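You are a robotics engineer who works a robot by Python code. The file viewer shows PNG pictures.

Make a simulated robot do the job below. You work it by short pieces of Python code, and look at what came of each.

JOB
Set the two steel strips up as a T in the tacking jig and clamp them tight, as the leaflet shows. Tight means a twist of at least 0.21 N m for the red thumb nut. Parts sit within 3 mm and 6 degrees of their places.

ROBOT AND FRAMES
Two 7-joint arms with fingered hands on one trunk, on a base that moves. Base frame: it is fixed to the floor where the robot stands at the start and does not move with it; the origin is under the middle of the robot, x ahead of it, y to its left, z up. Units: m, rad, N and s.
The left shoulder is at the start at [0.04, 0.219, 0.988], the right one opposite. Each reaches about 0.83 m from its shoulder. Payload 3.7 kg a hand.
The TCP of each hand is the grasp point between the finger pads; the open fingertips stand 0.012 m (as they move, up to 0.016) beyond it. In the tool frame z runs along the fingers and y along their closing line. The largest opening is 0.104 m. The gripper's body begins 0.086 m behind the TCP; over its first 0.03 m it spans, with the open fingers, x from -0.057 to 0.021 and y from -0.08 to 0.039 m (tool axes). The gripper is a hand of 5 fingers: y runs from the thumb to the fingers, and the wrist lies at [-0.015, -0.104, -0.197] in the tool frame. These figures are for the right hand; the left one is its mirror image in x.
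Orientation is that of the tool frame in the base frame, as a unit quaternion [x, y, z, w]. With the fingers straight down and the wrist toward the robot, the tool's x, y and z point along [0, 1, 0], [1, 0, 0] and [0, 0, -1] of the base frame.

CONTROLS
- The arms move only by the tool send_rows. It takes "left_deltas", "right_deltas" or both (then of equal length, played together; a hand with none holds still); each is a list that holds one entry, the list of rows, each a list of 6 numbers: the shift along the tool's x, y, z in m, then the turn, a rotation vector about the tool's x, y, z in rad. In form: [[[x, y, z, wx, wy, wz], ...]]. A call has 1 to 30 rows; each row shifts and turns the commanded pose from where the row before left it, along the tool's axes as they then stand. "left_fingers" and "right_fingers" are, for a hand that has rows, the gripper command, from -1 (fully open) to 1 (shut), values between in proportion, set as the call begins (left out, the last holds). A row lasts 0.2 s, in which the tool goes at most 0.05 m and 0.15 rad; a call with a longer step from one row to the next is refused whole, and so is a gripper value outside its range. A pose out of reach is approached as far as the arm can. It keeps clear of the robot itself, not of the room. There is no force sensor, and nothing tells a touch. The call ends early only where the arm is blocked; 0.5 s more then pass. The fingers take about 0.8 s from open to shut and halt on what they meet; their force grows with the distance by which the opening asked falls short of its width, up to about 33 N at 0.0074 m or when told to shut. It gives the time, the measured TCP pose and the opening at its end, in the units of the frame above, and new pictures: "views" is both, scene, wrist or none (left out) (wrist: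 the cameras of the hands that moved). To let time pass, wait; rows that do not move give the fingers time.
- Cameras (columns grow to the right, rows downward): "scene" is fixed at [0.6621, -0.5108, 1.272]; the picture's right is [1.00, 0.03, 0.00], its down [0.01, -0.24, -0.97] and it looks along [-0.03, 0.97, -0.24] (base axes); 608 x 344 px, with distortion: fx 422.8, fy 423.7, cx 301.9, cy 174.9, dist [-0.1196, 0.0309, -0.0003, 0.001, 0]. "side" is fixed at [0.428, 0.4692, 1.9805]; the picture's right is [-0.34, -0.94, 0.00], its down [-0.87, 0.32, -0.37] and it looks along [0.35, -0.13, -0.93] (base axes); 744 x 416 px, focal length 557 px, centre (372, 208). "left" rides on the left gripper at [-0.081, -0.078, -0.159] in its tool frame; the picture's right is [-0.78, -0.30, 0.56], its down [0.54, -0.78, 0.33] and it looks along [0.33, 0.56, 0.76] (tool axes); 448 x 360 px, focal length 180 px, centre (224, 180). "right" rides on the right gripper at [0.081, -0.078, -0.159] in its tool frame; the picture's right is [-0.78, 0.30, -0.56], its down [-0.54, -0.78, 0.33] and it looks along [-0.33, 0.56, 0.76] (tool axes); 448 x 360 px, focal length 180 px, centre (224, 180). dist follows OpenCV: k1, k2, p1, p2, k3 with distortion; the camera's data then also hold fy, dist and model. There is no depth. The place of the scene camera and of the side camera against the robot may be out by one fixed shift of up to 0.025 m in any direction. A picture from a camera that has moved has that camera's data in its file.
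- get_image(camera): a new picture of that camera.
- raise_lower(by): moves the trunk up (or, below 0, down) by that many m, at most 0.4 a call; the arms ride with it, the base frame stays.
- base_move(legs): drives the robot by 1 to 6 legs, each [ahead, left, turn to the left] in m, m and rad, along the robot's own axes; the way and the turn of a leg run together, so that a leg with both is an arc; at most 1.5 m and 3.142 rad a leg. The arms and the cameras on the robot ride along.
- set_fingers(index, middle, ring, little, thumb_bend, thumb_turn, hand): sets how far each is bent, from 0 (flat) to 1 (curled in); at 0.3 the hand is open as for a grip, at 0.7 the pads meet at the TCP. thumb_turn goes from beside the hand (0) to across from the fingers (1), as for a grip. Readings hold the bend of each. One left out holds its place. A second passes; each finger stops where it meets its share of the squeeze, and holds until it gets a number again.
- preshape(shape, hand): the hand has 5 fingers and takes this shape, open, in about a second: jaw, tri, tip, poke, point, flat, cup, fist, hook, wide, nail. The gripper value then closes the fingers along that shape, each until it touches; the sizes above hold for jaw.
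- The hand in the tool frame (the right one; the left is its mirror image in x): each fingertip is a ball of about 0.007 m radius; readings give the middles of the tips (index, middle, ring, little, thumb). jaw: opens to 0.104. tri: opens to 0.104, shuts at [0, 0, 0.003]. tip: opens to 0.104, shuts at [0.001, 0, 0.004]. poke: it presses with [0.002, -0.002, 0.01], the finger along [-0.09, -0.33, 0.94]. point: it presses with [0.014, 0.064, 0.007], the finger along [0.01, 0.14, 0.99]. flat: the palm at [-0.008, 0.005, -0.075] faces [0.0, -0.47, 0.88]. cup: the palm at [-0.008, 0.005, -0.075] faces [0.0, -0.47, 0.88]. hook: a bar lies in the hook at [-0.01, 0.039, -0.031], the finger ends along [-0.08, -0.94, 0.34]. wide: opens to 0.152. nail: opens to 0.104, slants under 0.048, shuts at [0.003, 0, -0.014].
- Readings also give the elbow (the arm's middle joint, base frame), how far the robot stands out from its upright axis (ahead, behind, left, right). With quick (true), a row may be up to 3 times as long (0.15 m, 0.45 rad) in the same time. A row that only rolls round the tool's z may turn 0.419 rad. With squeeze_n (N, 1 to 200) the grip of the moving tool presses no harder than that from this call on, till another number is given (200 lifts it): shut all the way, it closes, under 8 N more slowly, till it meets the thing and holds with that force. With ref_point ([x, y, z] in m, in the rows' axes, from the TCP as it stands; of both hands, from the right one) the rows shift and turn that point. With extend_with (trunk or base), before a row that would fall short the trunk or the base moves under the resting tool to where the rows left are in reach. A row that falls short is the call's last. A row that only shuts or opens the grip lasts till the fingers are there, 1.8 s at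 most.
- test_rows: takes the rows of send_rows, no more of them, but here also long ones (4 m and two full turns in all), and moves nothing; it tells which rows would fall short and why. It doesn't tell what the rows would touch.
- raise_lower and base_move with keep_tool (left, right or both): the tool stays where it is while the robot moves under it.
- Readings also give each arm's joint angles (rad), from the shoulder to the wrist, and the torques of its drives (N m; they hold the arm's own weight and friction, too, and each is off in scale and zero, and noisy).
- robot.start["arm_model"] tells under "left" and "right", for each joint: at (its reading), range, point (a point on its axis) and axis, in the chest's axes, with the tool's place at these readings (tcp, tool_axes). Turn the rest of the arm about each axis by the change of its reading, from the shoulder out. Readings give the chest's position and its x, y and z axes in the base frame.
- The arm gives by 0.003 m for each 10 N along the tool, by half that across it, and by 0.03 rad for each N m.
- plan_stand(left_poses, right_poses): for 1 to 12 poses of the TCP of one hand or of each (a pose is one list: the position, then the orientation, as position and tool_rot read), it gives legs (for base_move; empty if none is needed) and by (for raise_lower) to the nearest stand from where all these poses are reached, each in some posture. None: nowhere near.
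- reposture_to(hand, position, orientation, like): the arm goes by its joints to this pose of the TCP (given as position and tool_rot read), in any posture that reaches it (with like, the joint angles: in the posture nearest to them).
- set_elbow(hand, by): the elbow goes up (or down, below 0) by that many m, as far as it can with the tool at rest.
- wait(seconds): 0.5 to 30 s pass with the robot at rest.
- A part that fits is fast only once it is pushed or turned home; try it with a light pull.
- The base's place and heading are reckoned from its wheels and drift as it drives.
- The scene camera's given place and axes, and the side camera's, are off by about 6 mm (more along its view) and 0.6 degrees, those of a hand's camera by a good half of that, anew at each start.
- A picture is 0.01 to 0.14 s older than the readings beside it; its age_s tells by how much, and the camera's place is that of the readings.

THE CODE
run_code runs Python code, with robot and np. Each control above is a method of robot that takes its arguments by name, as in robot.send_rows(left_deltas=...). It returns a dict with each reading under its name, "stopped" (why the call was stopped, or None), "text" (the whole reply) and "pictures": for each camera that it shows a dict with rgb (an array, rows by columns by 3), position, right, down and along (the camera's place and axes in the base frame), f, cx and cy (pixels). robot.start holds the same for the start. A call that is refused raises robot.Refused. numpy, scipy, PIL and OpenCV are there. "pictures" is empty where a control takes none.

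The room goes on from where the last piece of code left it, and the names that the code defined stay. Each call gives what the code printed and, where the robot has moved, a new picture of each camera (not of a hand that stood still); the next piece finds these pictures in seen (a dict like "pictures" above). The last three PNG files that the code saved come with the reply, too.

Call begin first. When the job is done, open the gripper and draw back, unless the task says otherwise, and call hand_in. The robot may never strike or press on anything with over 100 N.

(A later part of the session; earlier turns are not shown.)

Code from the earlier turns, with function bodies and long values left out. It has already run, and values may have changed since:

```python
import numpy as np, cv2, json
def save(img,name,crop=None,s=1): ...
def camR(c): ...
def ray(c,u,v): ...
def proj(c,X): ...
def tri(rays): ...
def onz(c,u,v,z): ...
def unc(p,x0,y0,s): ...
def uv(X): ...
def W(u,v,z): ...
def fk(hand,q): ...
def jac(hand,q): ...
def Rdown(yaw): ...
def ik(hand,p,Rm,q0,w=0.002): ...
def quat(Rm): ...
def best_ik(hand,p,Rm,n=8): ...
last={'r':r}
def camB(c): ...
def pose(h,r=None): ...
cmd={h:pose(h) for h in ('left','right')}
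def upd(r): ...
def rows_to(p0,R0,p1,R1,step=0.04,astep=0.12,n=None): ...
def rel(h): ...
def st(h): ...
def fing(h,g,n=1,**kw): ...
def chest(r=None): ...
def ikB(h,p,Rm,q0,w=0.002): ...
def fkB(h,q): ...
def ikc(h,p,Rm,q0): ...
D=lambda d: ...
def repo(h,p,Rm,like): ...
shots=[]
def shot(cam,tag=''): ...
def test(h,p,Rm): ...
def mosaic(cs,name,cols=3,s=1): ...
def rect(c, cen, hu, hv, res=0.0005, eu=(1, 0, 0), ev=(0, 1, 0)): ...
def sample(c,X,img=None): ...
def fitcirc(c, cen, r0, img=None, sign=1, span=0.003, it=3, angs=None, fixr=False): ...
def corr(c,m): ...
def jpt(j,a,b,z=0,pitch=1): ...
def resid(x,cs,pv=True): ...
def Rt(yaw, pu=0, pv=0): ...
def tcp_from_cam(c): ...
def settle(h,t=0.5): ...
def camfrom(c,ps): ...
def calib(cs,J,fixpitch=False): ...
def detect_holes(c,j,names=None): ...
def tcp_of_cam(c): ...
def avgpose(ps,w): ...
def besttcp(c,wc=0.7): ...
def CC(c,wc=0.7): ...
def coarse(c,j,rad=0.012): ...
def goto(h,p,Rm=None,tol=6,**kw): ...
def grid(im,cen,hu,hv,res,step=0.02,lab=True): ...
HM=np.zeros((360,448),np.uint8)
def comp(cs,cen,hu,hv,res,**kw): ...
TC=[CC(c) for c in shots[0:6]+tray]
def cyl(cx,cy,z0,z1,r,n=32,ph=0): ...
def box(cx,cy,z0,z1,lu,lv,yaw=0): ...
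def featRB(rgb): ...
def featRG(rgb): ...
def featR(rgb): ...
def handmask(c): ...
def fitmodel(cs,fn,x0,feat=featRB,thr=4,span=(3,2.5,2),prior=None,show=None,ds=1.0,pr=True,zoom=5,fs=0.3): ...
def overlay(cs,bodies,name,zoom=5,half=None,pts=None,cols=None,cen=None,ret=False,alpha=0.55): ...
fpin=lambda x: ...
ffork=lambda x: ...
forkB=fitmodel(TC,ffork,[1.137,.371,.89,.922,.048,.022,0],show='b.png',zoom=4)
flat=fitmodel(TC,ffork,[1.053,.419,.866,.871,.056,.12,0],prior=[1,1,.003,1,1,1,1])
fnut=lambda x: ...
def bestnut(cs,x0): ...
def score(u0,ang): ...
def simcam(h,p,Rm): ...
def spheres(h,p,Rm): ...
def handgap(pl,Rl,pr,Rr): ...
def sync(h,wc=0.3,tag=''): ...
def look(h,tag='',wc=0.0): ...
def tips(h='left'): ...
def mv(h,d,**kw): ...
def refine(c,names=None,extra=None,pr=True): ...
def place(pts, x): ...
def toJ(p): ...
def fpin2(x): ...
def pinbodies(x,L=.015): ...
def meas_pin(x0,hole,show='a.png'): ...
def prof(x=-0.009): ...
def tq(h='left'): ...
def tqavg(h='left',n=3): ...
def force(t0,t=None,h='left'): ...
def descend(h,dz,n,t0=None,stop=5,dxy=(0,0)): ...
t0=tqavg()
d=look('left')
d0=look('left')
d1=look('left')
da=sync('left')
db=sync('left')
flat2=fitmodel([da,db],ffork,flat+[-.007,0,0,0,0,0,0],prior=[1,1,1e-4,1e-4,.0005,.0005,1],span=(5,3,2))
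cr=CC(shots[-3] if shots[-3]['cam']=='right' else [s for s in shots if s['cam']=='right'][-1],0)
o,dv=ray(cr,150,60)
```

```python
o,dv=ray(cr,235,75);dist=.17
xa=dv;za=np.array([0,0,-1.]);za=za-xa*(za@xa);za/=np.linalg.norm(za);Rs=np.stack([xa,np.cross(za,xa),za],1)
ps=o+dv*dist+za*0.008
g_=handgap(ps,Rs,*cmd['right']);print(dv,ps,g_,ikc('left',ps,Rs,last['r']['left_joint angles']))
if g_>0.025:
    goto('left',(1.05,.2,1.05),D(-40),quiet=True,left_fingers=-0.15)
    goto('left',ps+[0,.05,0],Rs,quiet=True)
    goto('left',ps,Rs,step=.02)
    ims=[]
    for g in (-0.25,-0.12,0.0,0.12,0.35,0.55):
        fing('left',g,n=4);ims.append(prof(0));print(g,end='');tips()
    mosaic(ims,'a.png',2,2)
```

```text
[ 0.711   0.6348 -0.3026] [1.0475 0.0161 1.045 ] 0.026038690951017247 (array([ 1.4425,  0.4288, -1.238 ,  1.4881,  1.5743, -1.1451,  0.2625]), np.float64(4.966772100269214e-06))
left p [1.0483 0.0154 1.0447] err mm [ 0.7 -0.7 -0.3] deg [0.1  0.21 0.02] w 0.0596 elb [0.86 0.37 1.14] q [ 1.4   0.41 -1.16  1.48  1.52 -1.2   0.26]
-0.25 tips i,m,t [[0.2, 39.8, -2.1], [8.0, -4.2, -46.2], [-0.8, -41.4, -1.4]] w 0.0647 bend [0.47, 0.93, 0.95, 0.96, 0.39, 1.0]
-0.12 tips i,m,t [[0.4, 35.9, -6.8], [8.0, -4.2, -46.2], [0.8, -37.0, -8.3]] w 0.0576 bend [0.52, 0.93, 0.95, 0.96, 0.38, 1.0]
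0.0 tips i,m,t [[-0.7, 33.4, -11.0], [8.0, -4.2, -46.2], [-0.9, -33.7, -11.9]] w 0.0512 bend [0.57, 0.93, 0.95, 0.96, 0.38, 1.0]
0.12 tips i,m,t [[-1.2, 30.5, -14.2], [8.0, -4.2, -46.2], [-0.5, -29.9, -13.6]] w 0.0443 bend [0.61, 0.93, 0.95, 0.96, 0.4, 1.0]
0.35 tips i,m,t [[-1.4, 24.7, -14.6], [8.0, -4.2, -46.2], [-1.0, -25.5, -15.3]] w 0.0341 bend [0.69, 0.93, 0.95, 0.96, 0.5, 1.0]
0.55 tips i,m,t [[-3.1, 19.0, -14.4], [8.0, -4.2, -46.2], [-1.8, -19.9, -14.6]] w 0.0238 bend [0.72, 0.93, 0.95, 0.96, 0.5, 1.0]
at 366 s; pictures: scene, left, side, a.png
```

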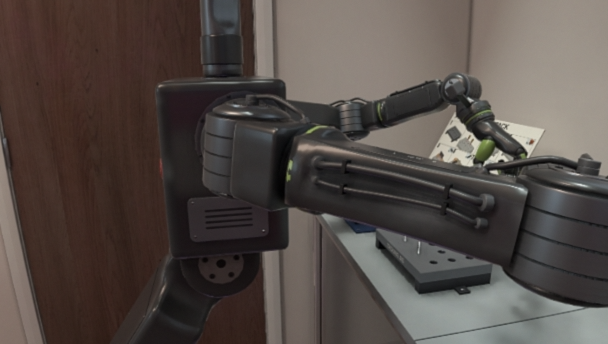

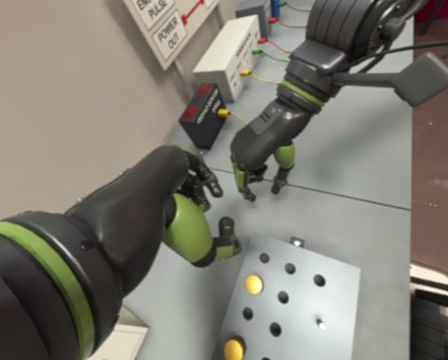

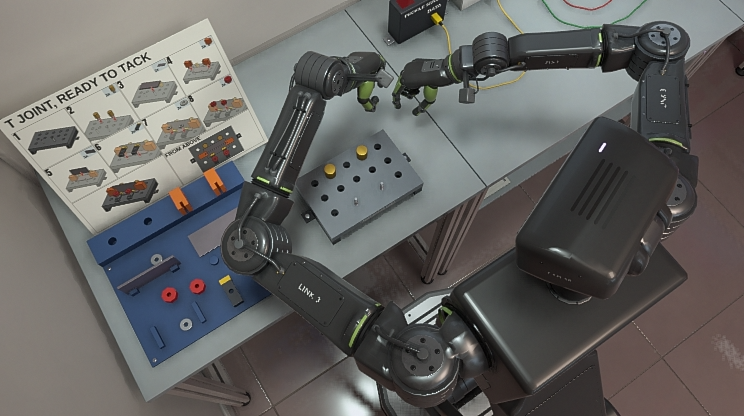

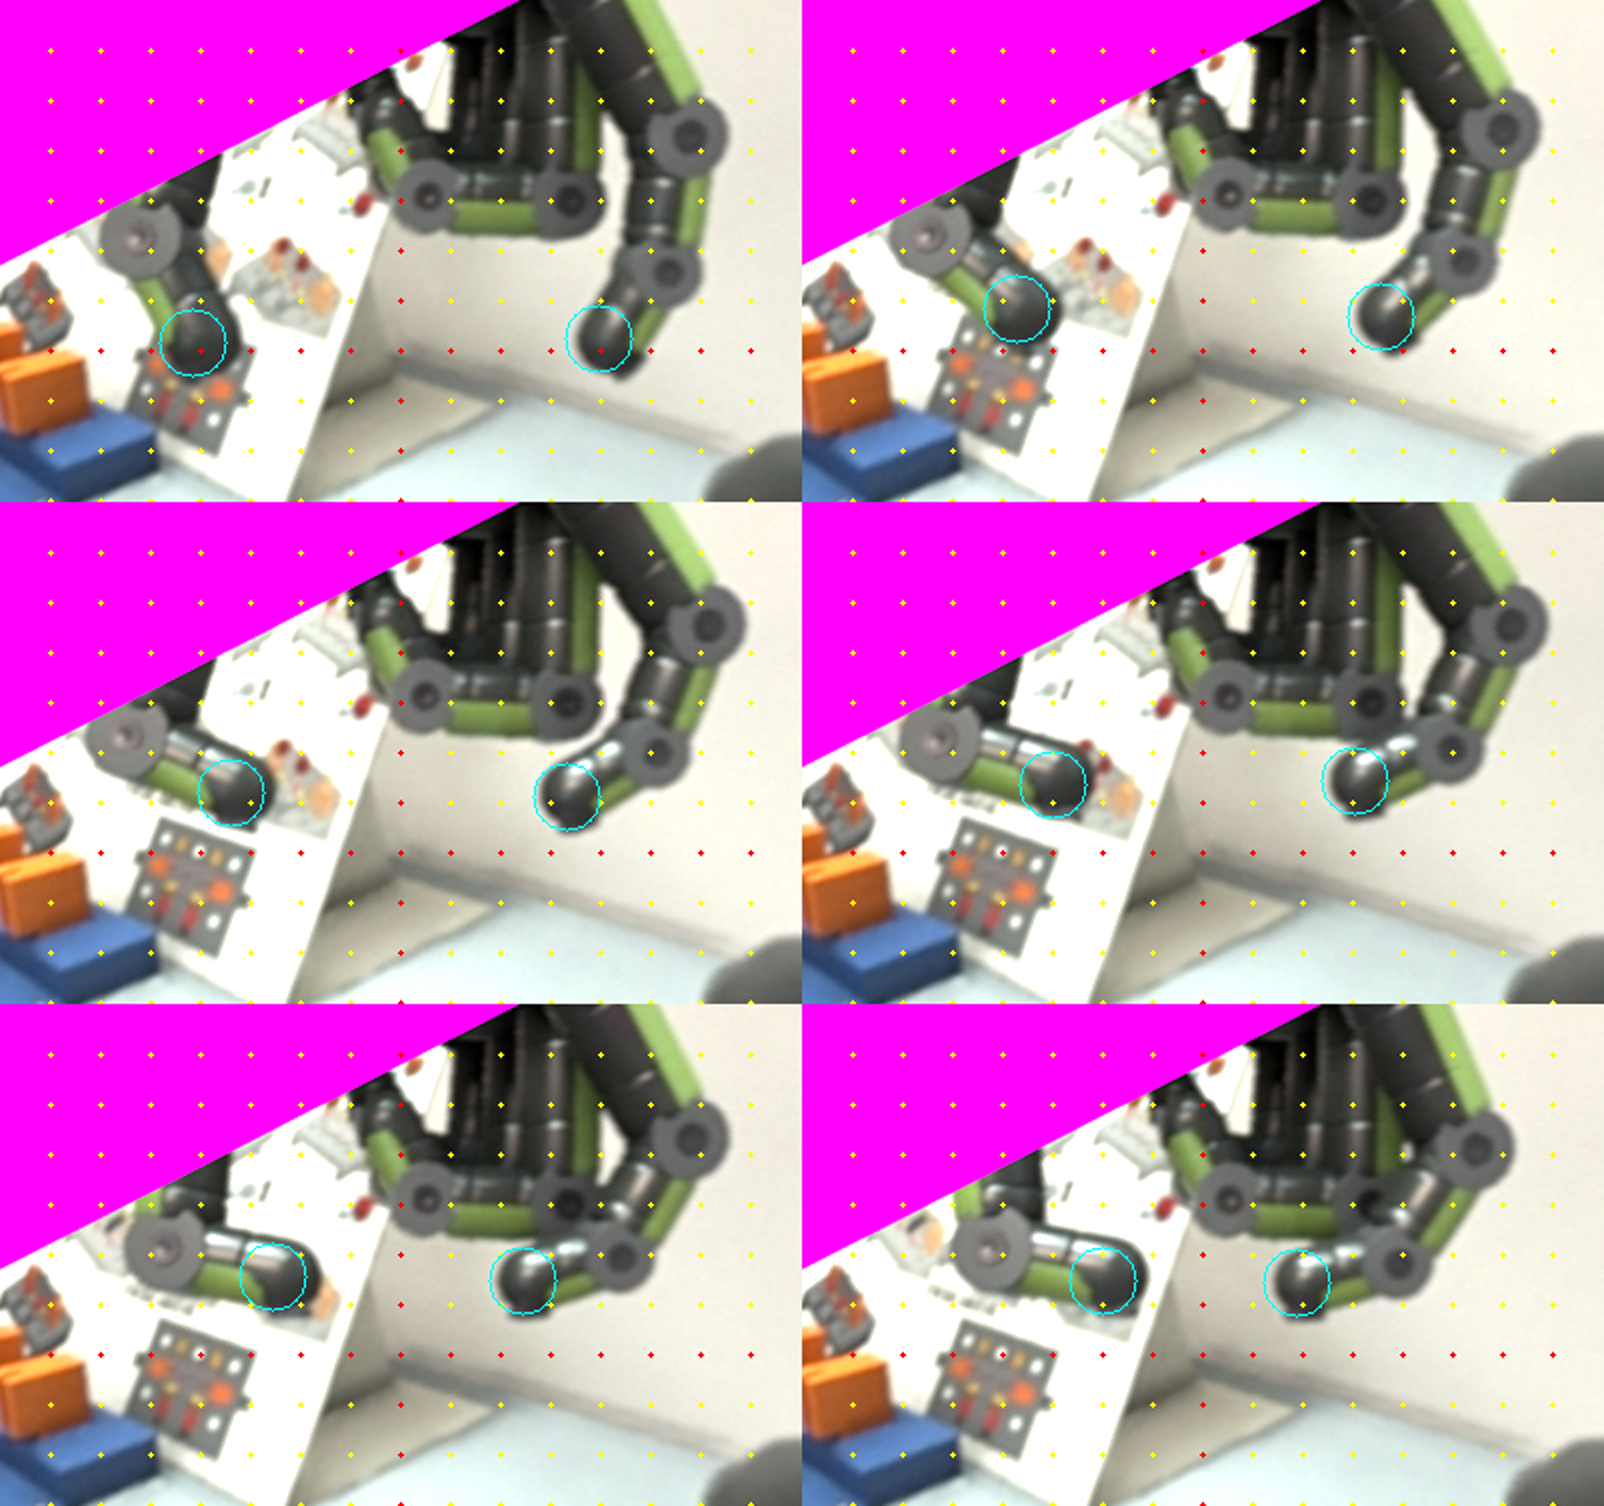

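```python
goto('left',ps+[0,.08,0],Rs,quiet=True,left_fingers=-0.2)
Rf=D(np.degrees(flat2[6]))
goto('left',(1.04,.25,1.03),D(-20),quiet=True)
goto('left',(1.044,.42,.95),Rf,quiet=True)
sync('left')
goto('left',(1.045,.42,.90),Rf,step=.01);d=sync('left');tips()
print(fitmodel([d],ffork,flat2,prior=[1,1,1e-4,1e-4,.0005,.0005,1]))
goto('left',(1.0452,.4202,.882),Rf,step=.004);d=sync('left');print(d['best'][0])
mv('left',np.r_[np.array([1.0452,.4202])-cmd['left'][0][:2],-.002],step=.002)
t0=tqavg()
descend('left',.002,9,t0,stop=2.5)
tips();d=look('left');overlay([d],ffork(flat2),'a.png',zoom=5,half=75)
```

```text
left p [1.0454 0.42   0.8991] err mm [ 0.4 -0.  -0.9] deg [-0.14  0.18  0.22] w 0.0624 elb [0.67 0.55 1.14] q [ 1.08  1.25 -1.25  1.76  1.01 -0.9   0.67]
 tips i,m,t [[-0.2, 37.5, -3.4], [8.0, -4.2, -46.2], [-1.2, -39.1, -3.0]] w 0.0624 bend [0.49, 0.93, 0.95, 0.96, 0.38, 1.0]
[1.0451 0.4169 0.8688 0.8705 0.0563 0.1152 0.012 ] n 188 med px 0.08
[1.0451 0.4169 0.8688 0.8705 0.0563 0.1152 0.012 ]
left p [1.0451 0.419  0.8817] err mm [-0.1 -1.2 -0.3] deg [-0.04 -0.32  0.29] w 0.0624 elb [0.68 0.55 1.13] q [ 1.04  1.24 -1.27  1.75  0.96 -0.86  0.7 ]
[1.0456 0.4203 0.882 ]
left p [1.0441 0.4207 0.8791] err mm [-1.1  0.5 -0.9] deg [-0.05 -0.08  0.1 ] w 0.0624 elb [0.67 0.55 1.13] q [ 1.03  1.24 -1.27  1.75  0.96 -0.86  0.7 ]
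  cmd z 0.8780 meas z 0.8761 err [-0.9  0.4 -1.9] F [-0.5  0.   0.4]
  cmd z 0.8760 meas z 0.8758 err [-0.7 -2.2 -0.2] F [-0.7  0.1  0.6]
  cmd z 0.8740 meas z 0.8727 err [-0.8 -0.8 -1.3] F [-0.4  0.2  0.6]
  cmd z 0.8720 meas z 0.8719 err [-1.8  0.3 -0.1] F [-1.4  0.   2.3]
  cmd z 0.8700 meas z 0.8717 err [-1.4  0.   1.7] F [-2.3  0.3  5.2]
 tips i,m,t [[-0.2, 37.5, -3.4], [8.0, -4.2, -46.2], [-1.2, -39.1, -3.0]] w 0.0623 bend [0.49, 0.93, 0.95, 0.96, 0.38, 1.0]
at 380 s; pictures: scene, left, side, a.png
```

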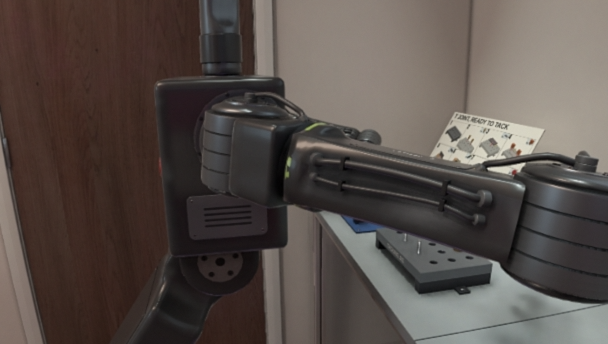

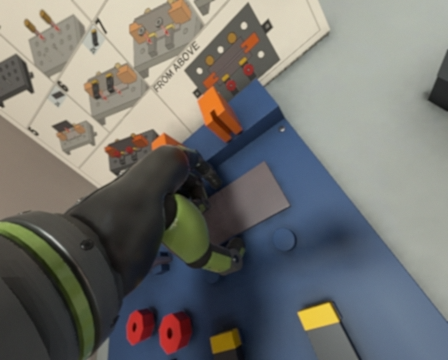

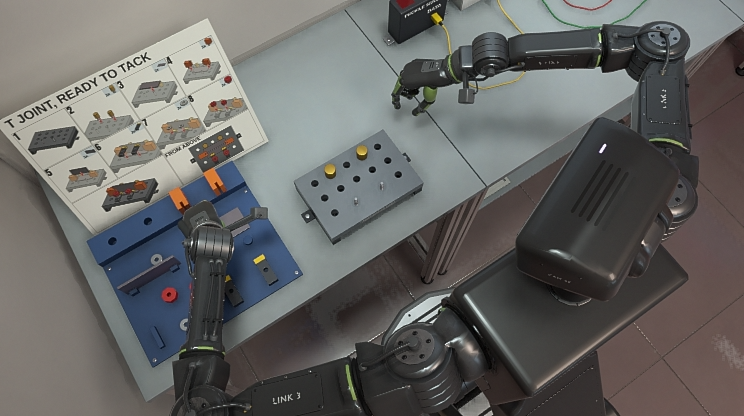

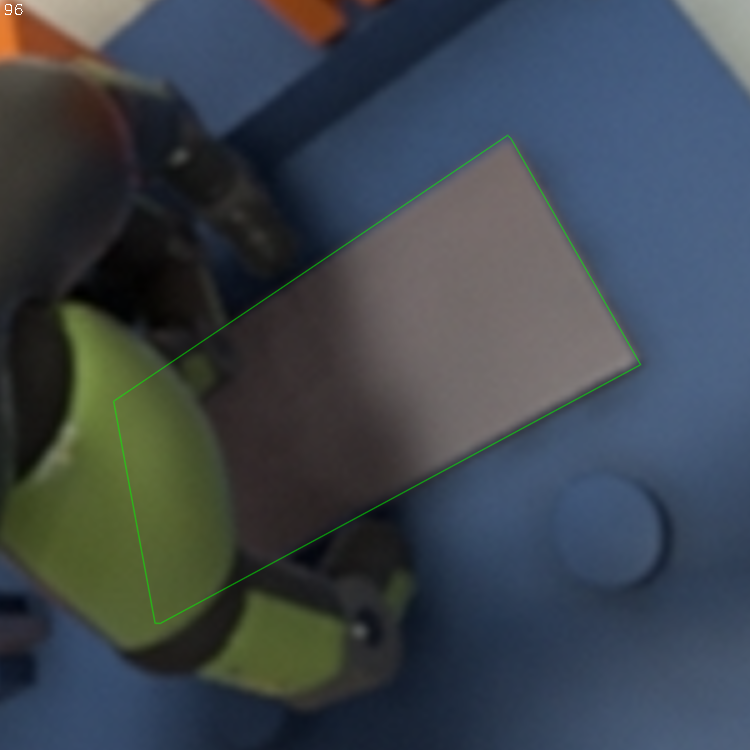

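```python
mv('left',(.001,0,.003),step=.002,quiet=True)
fing('left',-0.06,n=3);tips()
t0=tqavg(n=2)
descend('left',.002,7,t0,stop=4.5)
tips();d0=look('left')
fing('left',1,squeeze_n=10);settle('left');st('left');tips();print(force(t0))
d1=look('left');overlay([d0,d1],ffork(flat2),'a.png',zoom=4,half=75)
```

```text
tips i,m,t [[0.0, 34.7, -7.8], [8.0, -4.2, -46.2], [0.3, -35.7, -8.4]] w 0.0551 bend [0.54, 0.93, 0.95, 0.96, 0.38, 1.0]
  cmd z 0.8710 meas z 0.8708 err [ 0.5 -0.3 -0.2] F [-0.4  0.1 -0.1]
  cmd z 0.8690 meas z 0.8677 err [-1.   0.3 -1.3] F [-0.3  0.1  1.1]
  cmd z 0.8670 meas z 0.8694 err [ 1.1 -0.8  2.4] F [-0.3  0.2  3.9]
  cmd z 0.8650 meas z 0.8652 err [-0.1  1.5  0.2] F [1.1 0.1 3.8]
  cmd z 0.8630 meas z 0.8654 err [0.3 1.2 2.4] F [1.3 0.7 6.7]
 tips i,m,t [[-0.5, 36.4, -7.9], [8.0, -4.2, -46.2], [1.5, -35.3, -9.9]] w 0.0551 bend [0.53, 0.93, 0.95, 0.96, 0.38, 1.0]
left p [1.0456 0.4194 0.864 ] err mm [-0.6 -0.8  1. ] deg [ 0.17 -0.35  0.03] w 0.0488 elb [0.68 0.55 1.12] q [ 1.    1.22 -1.27  1.73  0.92 -0.82  0.72]
 tips i,m,t [[0.3, 33.7, -10.5], [8.9, -4.3, -50.4], [-0.9, -30.0, -15.0]] w 0.0488 bend [0.55, 0.95, 0.97, 0.98, 0.41, 1.0]
[2.1858 0.2492 4.9264]
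at 386 s; pictures: scene, left, side, a.png
```

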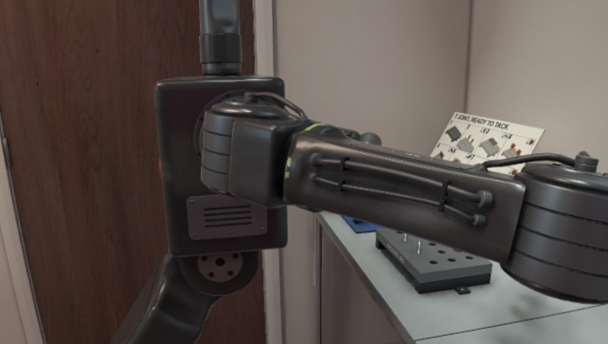

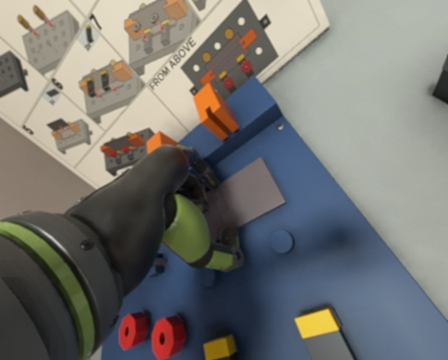

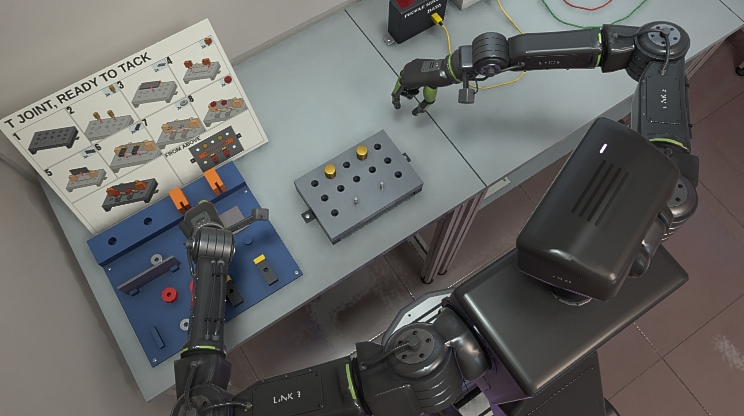

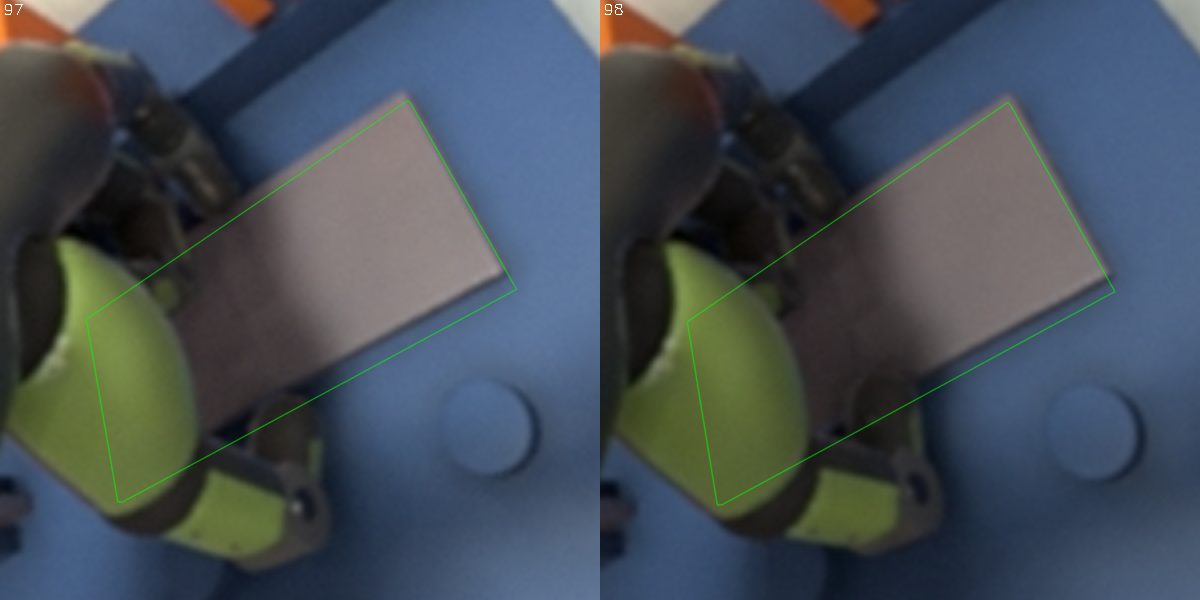

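```python
ds=[]
for i in range(3):
    mv('left',(0,0,.004),step=.004,quiet=True);settle('left');st('left');tips();print(force(t0));ds.append(look('left'))
overlay(ds,ffork(flat2),'a.png',zoom=3,half=75)
```

```text
left p [1.0459 0.4187 0.8667] err mm [-0.3 -1.5 -0.3] deg [ 0.04 -0.01  0.03] w 0.0354 elb [0.68 0.55 1.13] q [ 1.01  1.23 -1.27  1.74  0.93 -0.83  0.71]
 tips i,m,t [[-1.6, 22.7, -14.5], [8.4, -4.3, -55.1], [-2.1, -19.6, -15.7]] w 0.0354 bend [0.7, 0.98, 1.0, 1.0, 0.5, 1.0]
[ 0.3731 -0.2121 -0.4984]
left p [1.0444 0.4207 0.8702] err mm [-1.8  0.5 -0.8] deg [ 0.04 -0.01 -0.06] w 0.0 elb [0.67 0.55 1.13] q [ 1.01  1.23 -1.26  1.74  0.94 -0.84  0.71]
 tips i,m,t [[-4.2, 2.6, -13.8], [8.2, -2.8, -51.9], [-2.5, -6.4, -15.3]] w 0.0 bend [0.77, 0.96, 0.98, 0.99, 0.5, 1.0]
[ 0.2286  0.0463 -0.3665]
left p [1.0441 0.4199 0.8736] err mm [-2.1 -0.3 -1.4] deg [ 0.04 -0.01 -0.06] w 0.0 elb [0.67 0.55 1.13] q [ 1.02  1.24 -1.26  1.74  0.94 -0.85  0.7 ]
 tips i,m,t [[-8.0, 2.1, -15.3], [8.6, -2.1, -59.1], [-1.5, -6.8, -15.8]] w 0.0 bend [0.77, 1.0, 1.0, 1.0, 0.5, 1.0]
[ 0.4632 -0.0964 -1.0411]
at 392 s; pictures: scene, left, side, a.png
```

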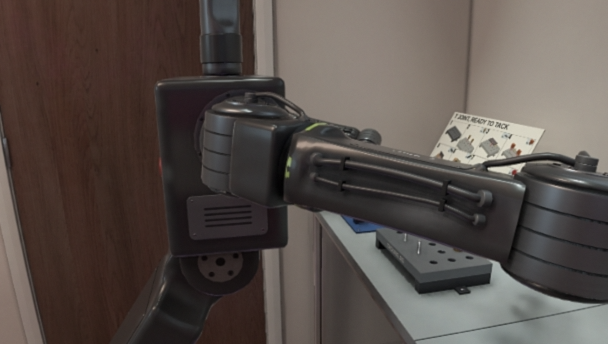

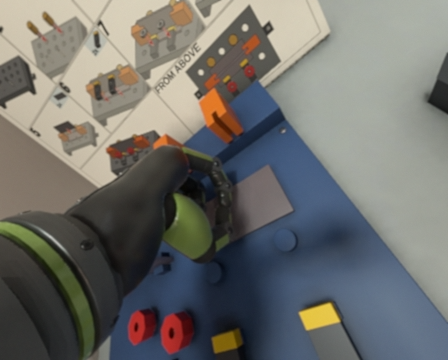

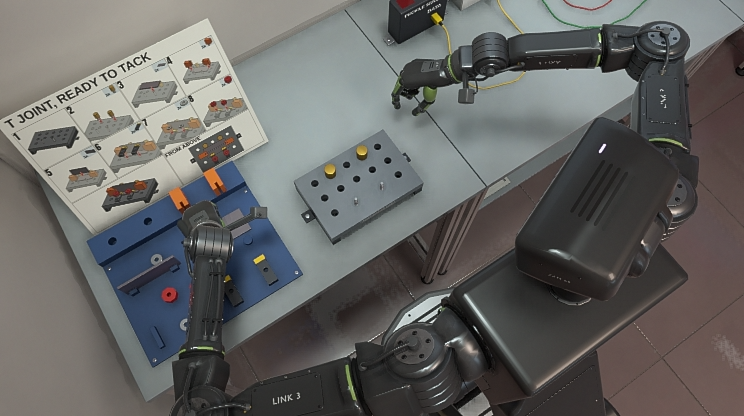

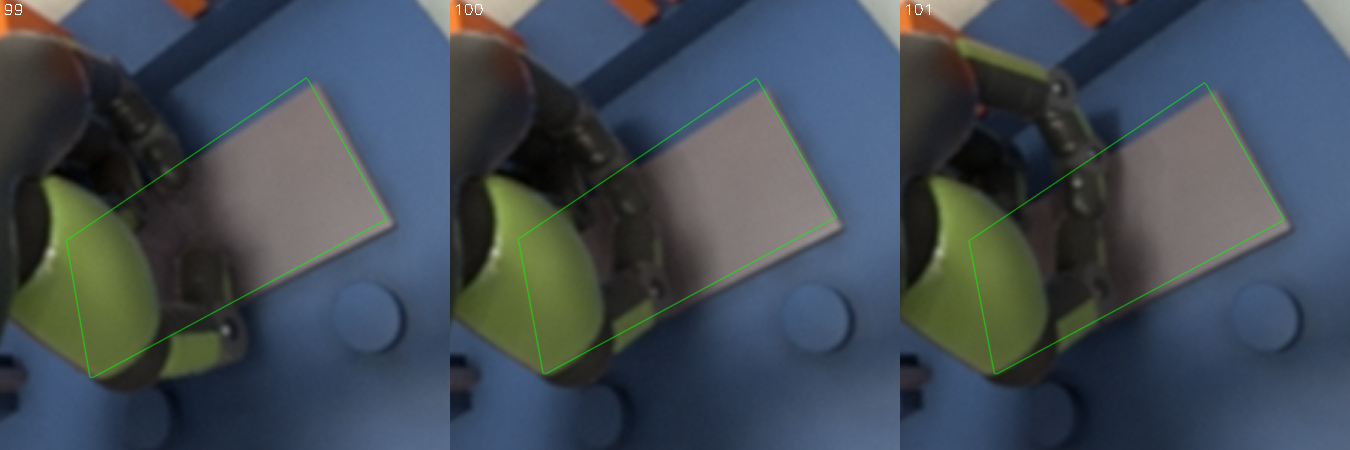

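```python
mv('left',(0,0,.05),step=.02,quiet=True)
upd(robot.preshape(shape='tri',hand='left'))
goto('left',(1.05,.50,.97),D(0),quiet=True,left_fingers=-0.25);da=sync('left');da['mask']=HM
goto('left',(1.07,.42,.98),D(-40),quiet=True);db=sync('left');db['mask']=HM
flat2=fitmodel([da,db],ffork,flat2+[-.002,-.002,0,0,0,0,0],prior=[1,1,1e-4,1e-4,.0002,.0002,1],span=(5,3,2))
goto('left',(1.06,.285,.98),D(0),quiet=True)
goto('left',(1.065,.292,.90),D(0),step=.015,quiet=True);sync('left')
goto('left',(1.065,.292,.882),D(0),step=.005)
t0=tqavg(n=2)
descend('left',.002,8,t0,stop=4);tips()
mv('left',(0,0,.08),step=.02)
cen=(1.05,.31,.866);save(grid(comp([da,db]+TC[2:6]+TC[7:],cen,0.07,0.09,0.0002),cen,0.07,0.09,0.0002,0.01),'b.png')
```

```text
[ 1.0426  0.4186  0.8688  0.8705  0.0565  0.1206 -0.0084] n 499 med px 0.16
left p [1.0654 0.2917 0.8811] err mm [ 0.4 -0.3 -0.9] deg [-0.09 -0.07 -0.05] w 0.0659 elb [0.74 0.51 1.11] q [ 1.11  0.96 -1.32  1.82  0.76 -1.09  0.98]
  cmd z 0.8800 meas z 0.8781 err [-1.7  0.8 -1.9] F [-1.7  0.4  2. ]
  cmd z 0.8780 meas z 0.8761 err [-2.3  0.4 -1.9] F [-1.3  0.5  1.2]
  cmd z 0.8760 meas z 0.8762 err [ 0.9 -0.   0.2] F [-1.5  0.1  1.5]
  cmd z 0.8740 meas z 0.8733 err [-0.4  1.3 -0.7] F [-1.2  0.2  1.3]
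  cmd z 0.8720 meas z 0.8720 err [-0.2  0.2  0. ] F [-1.   0.2  1.1]
  cmd z 0.8700 meas z 0.8717 err [-0.1 -0.1  1.7] F [-2.1  1.2  5.5]
 tips i,m,t [[-8.1, 38.9, 3.9], [8.9, 40.0, 3.8], [0.3, -40.1, 2.4]] w 0.0659 bend [0.45, 0.45, 0.95, 0.96, 0.44, 0.99]
left p [1.063  0.2907 0.9504] err mm [-2.  -1.3  0.4] deg [ 0.05 -0.25 -0.05] w 0.0661 elb [0.75 0.51 1.13] q [ 1.21  0.99 -1.24  1.89  0.89 -1.23  0.92]
at 409 s; pictures: scene, left, side, b.png
```

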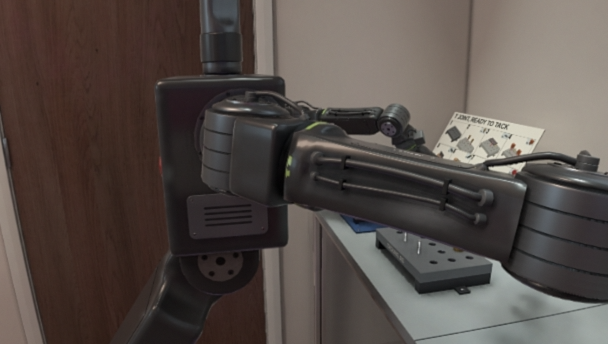

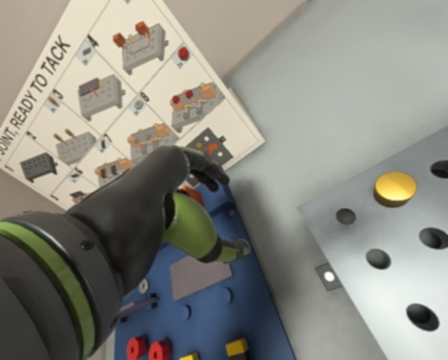

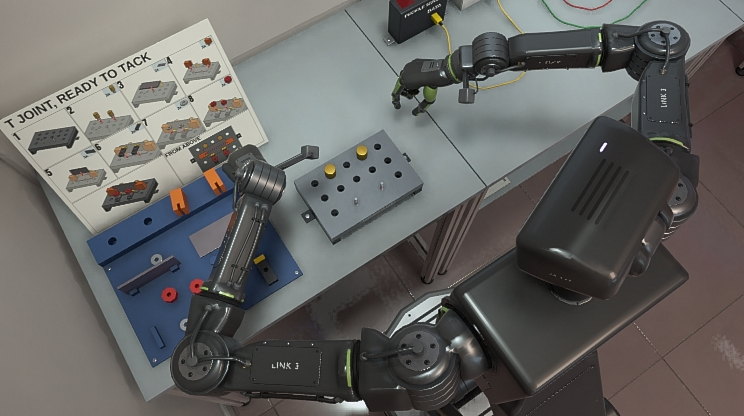

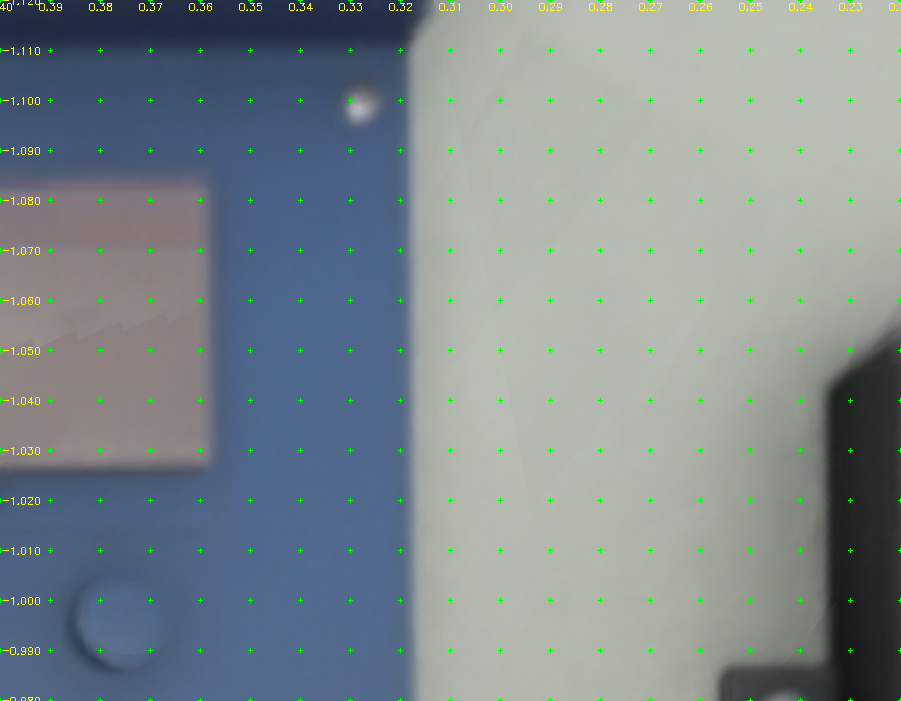

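```python
goto('left',(1.045,.40,.96),D(0),quiet=True)
goto('left',(1.0426,.4186,.90),D(0),step=.015,quiet=True);sync('left')
goto('left',(1.0426,.4186,.885),D(0),step=.005);sync('left')
mv('left',np.r_[np.array([1.0426,.4186])-cmd['left'][0][:2],-.002],step=.002,quiet=True)
t0=tqavg(n=2)
descend('left',.0015,8,t0,stop=3);tips()
fing('left',1,squeeze_n=7);settle('left');tips();print(force(t0))
goto('left',(1.052,.4186,cmd['left'][0][2]),D(0.3),step=.003);tips();print(force(t0))
d0=look('left')
mv('left',(0,-.03,0),step=.004);tips();print(force(t0))
d1=look('left')
overlay([d0],ffork(flat2+[.009,0,0,0,0,0,.01]),'a.png',zoom=3,half=90)
overlay([d1],ffork(flat2+[.009,-.03,0,0,0,0,.01]),'b.png',zoom=3,half=90)
```

```text
left p [1.043  0.4191 0.884 ] err mm [ 0.4  0.5 -1. ] deg [-0.09 -0.07 -0.05] w 0.0661 elb [0.67 0.55 1.14] q [ 1.05  1.25 -1.27  1.76  0.98 -0.85  0.67]
  cmd z 0.8806 meas z 0.8814 err [ 0.  -0.4  0.8] F [-1.   0.1  0.6]
  cmd z 0.8791 meas z 0.8791 err [-0.7  0.5  0. ] F [-1.6 -0.3  1.5]
  cmd z 0.8776 meas z 0.8780 err [-1.2  1.5  0.4] F [-0.5  0.4  1.8]
  cmd z 0.8761 meas z 0.8779 err [-1.1  1.2  1.8] F [-1.3  0.8  5.9]
 tips i,m,t [[-8.1, 38.9, 3.9], [8.9, 40.0, 3.8], [0.3, -40.1, 2.4]] w 0.0661 bend [0.45, 0.45, 0.95, 0.96, 0.44, 0.99]
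 tips i,m,t [[-9.3, 33.6, 3.8], [9.7, 32.6, 3.7], [-0.2, -36.5, 3.3]] w 0.0537 bend [0.49, 0.51, 0.95, 0.96, 0.49, 1.0]
[-1.0234 -0.006   4.4403]
left p [1.0504 0.4184 0.8781] err mm [-1.6 -0.2  2. ] deg [-0.09 -0.07 -0.35] w 0.0493 elb [0.68 0.55 1.13] q [ 1.04  1.22 -1.27  1.72  0.98 -0.84  0.66]
 tips i,m,t [[-9.4, 31.0, 3.6], [8.4, 30.1, 2.5], [0.7, -33.3, 3.1]] w 0.0493 bend [0.52, 0.53, 0.99, 1.0, 0.5, 1.0]
[-2.8124 -0.0848  4.6555]
left p [1.0525 0.3897 0.8781] err mm [0.5 1.1 2. ] deg [-0.04 -0.32 -0.19] w 0.0487 elb [0.69 0.55 1.13] q [ 1.04  1.18 -1.26  1.76  0.9  -0.9   0.75]
 tips i,m,t [[-9.4, 31.0, 3.6], [9.5, 30.6, 2.8], [1.0, -32.8, 3.3]] w 0.0487 bend [0.51, 0.52, 0.99, 1.0, 0.52, 1.0]
[-0.501   2.0545  4.2957]
at 422 s; pictures: scene, left, side, a.png, b.png
```

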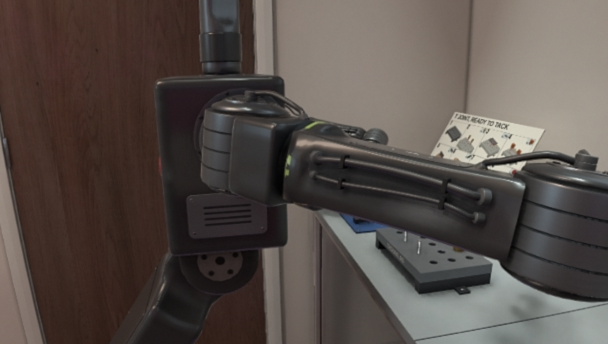

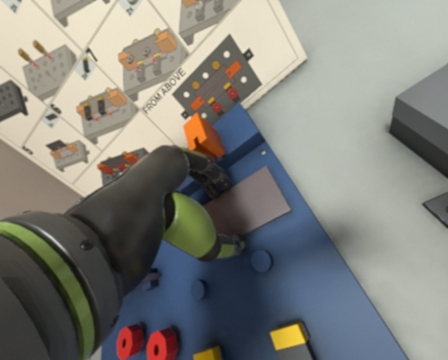

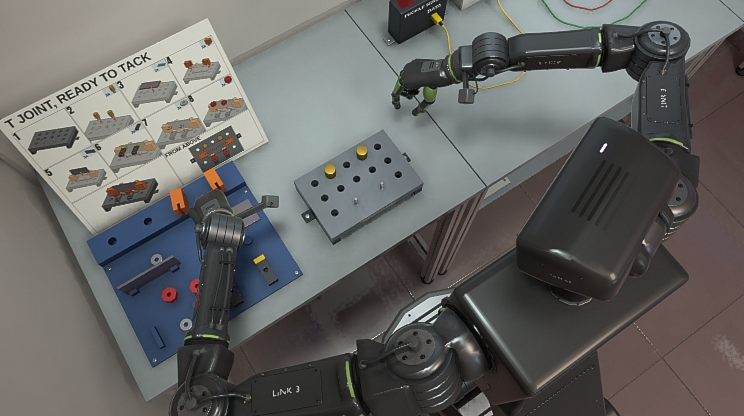

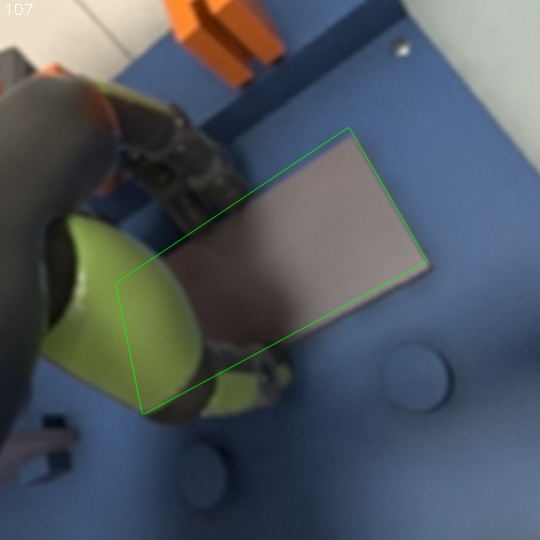

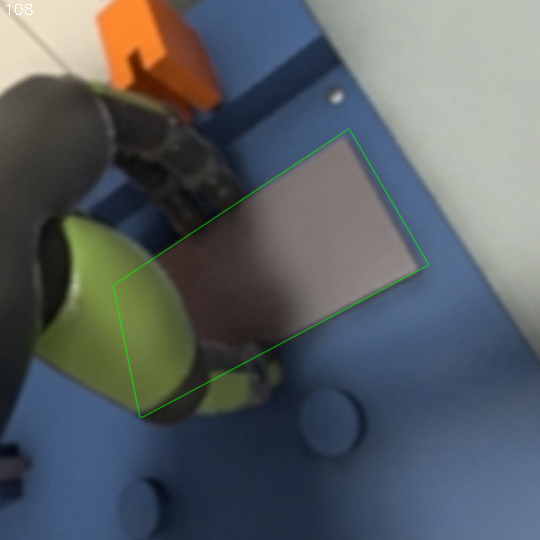

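```python
mv('left',(-.003,0,0),step=.002)
d=look('left');d['mask']=HM
print(fitmodel([d],ffork,forkB,prior=[1,1,1e-4,1e-4,.0002,.0002,1]),forkB)
mv('left',(0,-.03,0),step=.004);tips();print(force(t0))
d0=look('left')
mv('left',(0,-.025,0),step=.004);tips();print(force(t0))
d1=look('left')
mosaic([d,d0,d1],'a.png',3)
```

```text
left p [1.0494 0.3872 0.8777] err mm [ 0.4 -1.4  1.6] deg [ 0.03 -0.41 -0.35] w 0.0487 elb [0.69 0.54 1.12] q [ 1.03  1.18 -1.26  1.78  0.9  -0.9   0.76]
[1.131  0.3707 0.8917 0.9272 0.0435 0.0233 0.0333] n 91 med px 0.26
[1.131  0.3707 0.8917 0.9272 0.0435 0.0233 0.0333] [1.1316 0.3725 0.8916 0.9272 0.045  0.0239 0.0055]
left p [1.0489 0.3605 0.8782] err mm [-0.1  1.9  2.1] deg [ 0.1  -0.5   0.22] w 0.0474 elb [0.7  0.54 1.12] q [ 1.06  1.13 -1.29  1.82  0.83 -0.96  0.86]
 tips i,m,t [[-8.0, 31.0, 3.8], [9.2, 29.9, 3.8], [1.6, -32.8, 2.7]] w 0.0474 bend [0.51, 0.52, 0.99, 1.0, 0.51, 1.0]
[-0.5411  2.0939  5.9548]
left p [1.0499 0.3344 0.8799] err mm [0.9 0.8 3.8] deg [ 0.27 -0.52  0.13] w 0.0466 elb [0.71 0.53 1.11] q [ 1.06  1.08 -1.29  1.85  0.78 -1.02  0.92]
 tips i,m,t [[-8.5, 29.5, 3.9], [9.2, 29.9, 3.8], [0.9, -30.9, 1.7]] w 0.0466 bend [0.53, 0.53, 0.99, 1.0, 0.51, 1.0]
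[-0.0674  2.5607  6.2758]
at 427 s; pictures: scene, left, side, a.png
```

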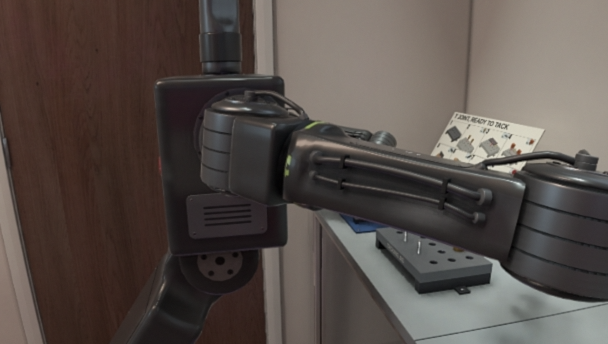

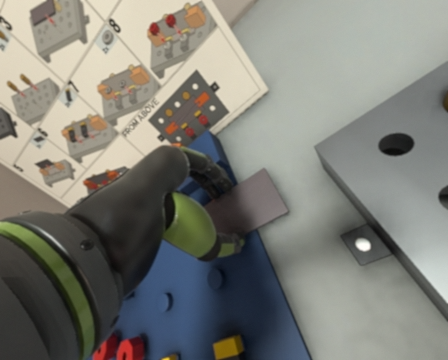

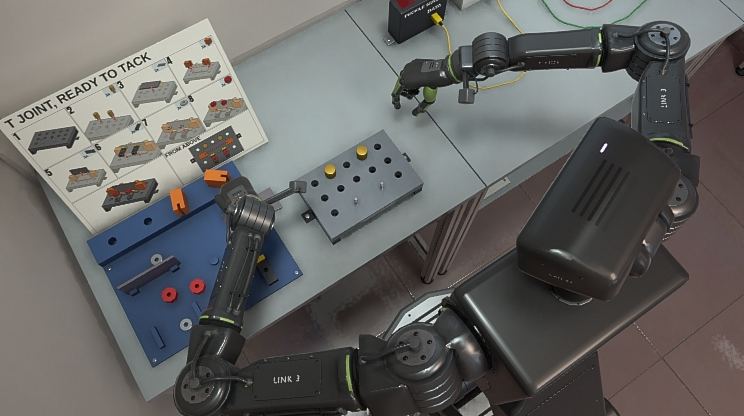

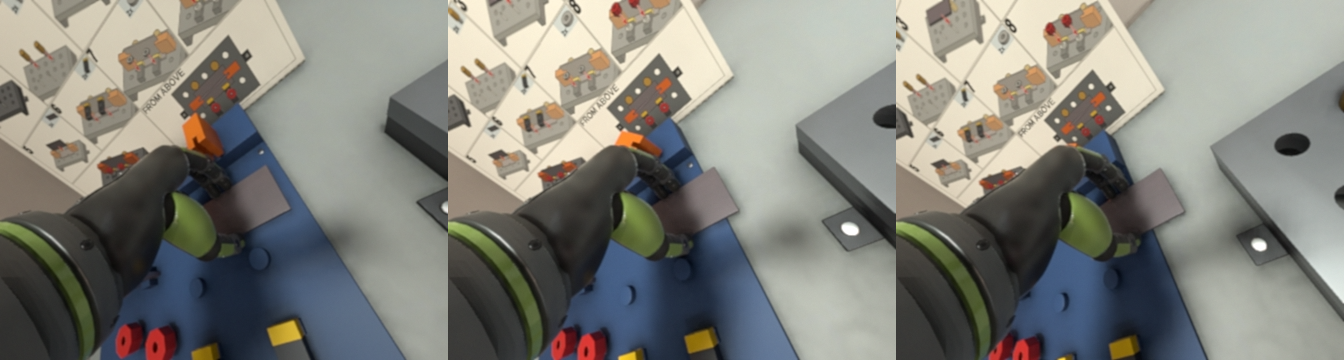

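```python
mv('left',(0,-.016,0),step=.004);tips();print(force(t0))
mv('left',(0,-.017,-.001),step=.004);tips();print(force(t0))
fing('left',-0.2,n=3)
mv('left',(0,0,.03),step=.008,quiet=True)
mv('left',(-.01,0,.05),step=.02,quiet=True)
goto('left',(1.06,.39,.98),D(0),quiet=True);da=sync('left');da['mask']=HM
goto('left',(1.07,.34,.99),D(-40),quiet=True);db=sync('left');db['mask']=HM
mosaic([da,db],'a.png',2,1.5)
```

```text
left p [1.0515 0.3195 0.8803] err mm [2.5 1.9 4.2] deg [ 0.25 -0.68  0.22] w 0.0396 elb [0.72 0.53 1.11] q [ 1.06  1.05 -1.28  1.87  0.76 -1.06  0.96]
 tips i,m,t [[-8.9, 25.4, 4.4], [8.6, 27.8, 3.7], [2.4, -28.3, 2.7]] w 0.0396 bend [0.56, 0.54, 1.0, 1.0, 0.55, 1.0]
[0.2208 3.4264 8.8416]
left p [1.0494 0.3025 0.879 ] err mm [0.4 1.9 3.9] deg [ 0.27 -0.52  0.22] w 0.0389 elb [0.73 0.52 1.1 ] q [ 1.06  1.01 -1.28  1.87  0.73 -1.1   0.99]
 tips i,m,t [[-8.9, 23.6, 4.1], [9.3, 27.2, 2.8], [2.4, -28.3, 2.7]] w 0.0389 bend [0.57, 0.55, 1.0, 1.0, 0.56, 1.0]
[-0.3156  2.4788  7.833 ]
at 437 s; pictures: scene, left, side, a.png
```

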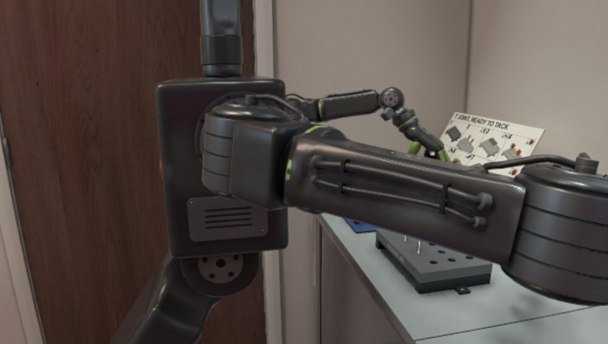

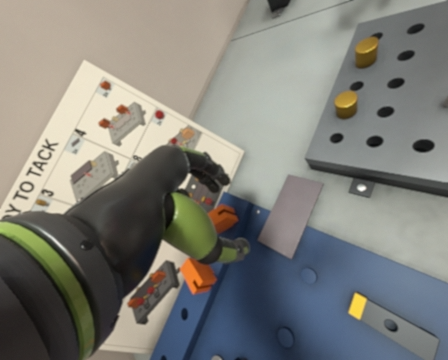

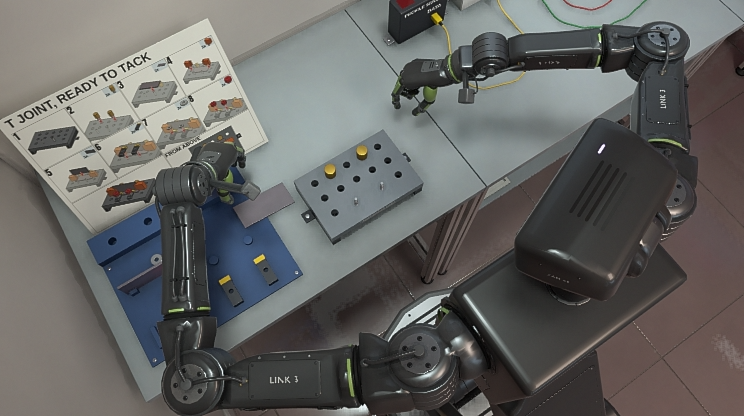

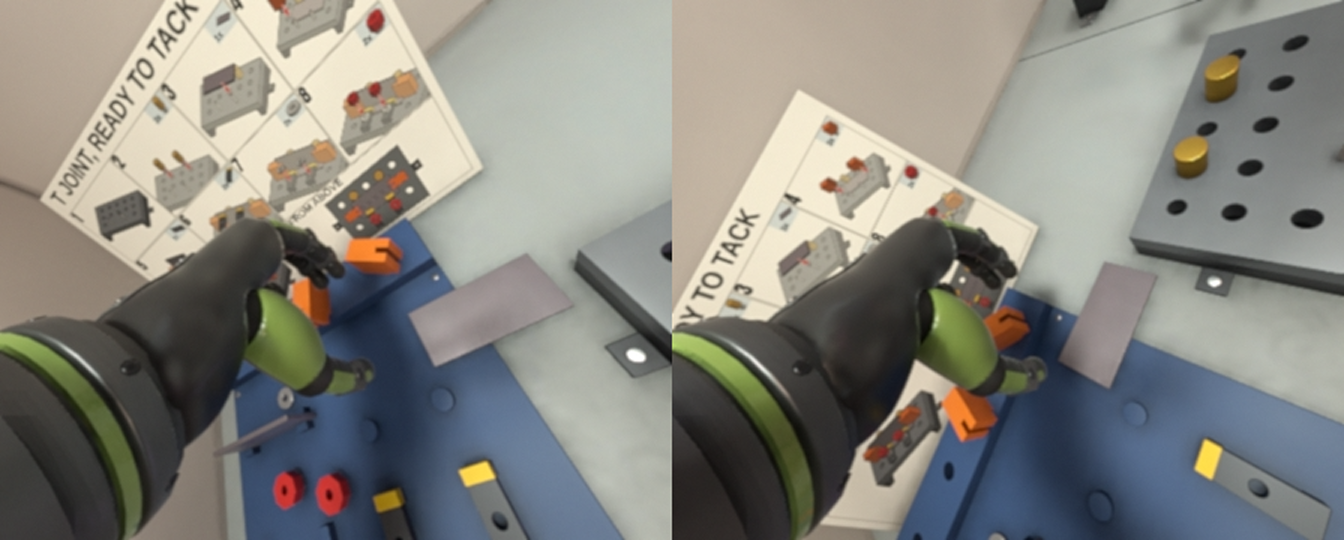

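```python
def boxp(x,lu,lv,h): return place(box(0,0,-h,0,lu,lv),x)   # x: centre of the top face + rotvec
fstrip=lambda x:[boxp(x,.0563,.1204,.002)]
xs=fitmodel([da,db],fstrip,[1.049,.305,.869,.07,0,0],span=(6,4,3,2),thr=2,prior=[1,1,1,1,.01,1],show='a.png',zoom=3)
print(np.degrees(xs[3:]))
```

```text
[1.0473 0.309  0.8701 0.1649 0.0041 0.0128] n 328 med px 0.26
[9.4486 0.2363 0.732 ]
at 437 s; pictures: a.png
```

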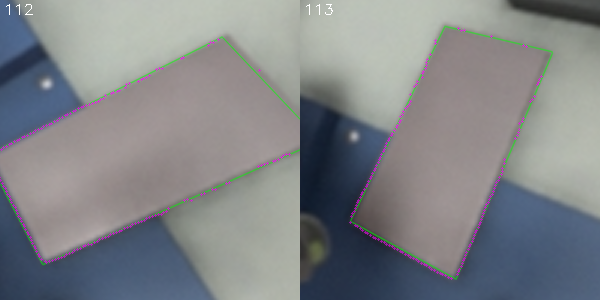

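```python
goto('left',(1.05,.25,.99),D(-75),quiet=True);dc=sync('left');dc['mask']=HM
goto('left',(1.0,.33,.97),D(15),quiet=True);dd_=sync('left');dd_['mask']=HM
er=refine(look('right'))
xs=fitmodel([da,db,dc,dd_,er],fstrip,[1.048,.306,.869,.08,0,0.01],span=(4,3,2),thr=2,prior=[1,1,1,1,.01,1])
print(np.degrees(xs[3:]))
overlay([da,db,dc,dd_,er],fstrip(xs),'a.png',zoom=4,half=75,cols=3)
```

```text
refine right ['b3', 'b5', 'm1', 'm2', 'm3', 'm4', 'm5', 'f1', 'f5'] [-0.6  0.3  0.3 -3.1  0.6  0.9] res 0.07
[ 1.0484  0.31    0.8677  0.102  -0.0062 -0.0043] n 775 med px 0.38
[ 5.8443 -0.3547 -0.2456]
at 443 s; pictures: scene, left, side, a.png
```

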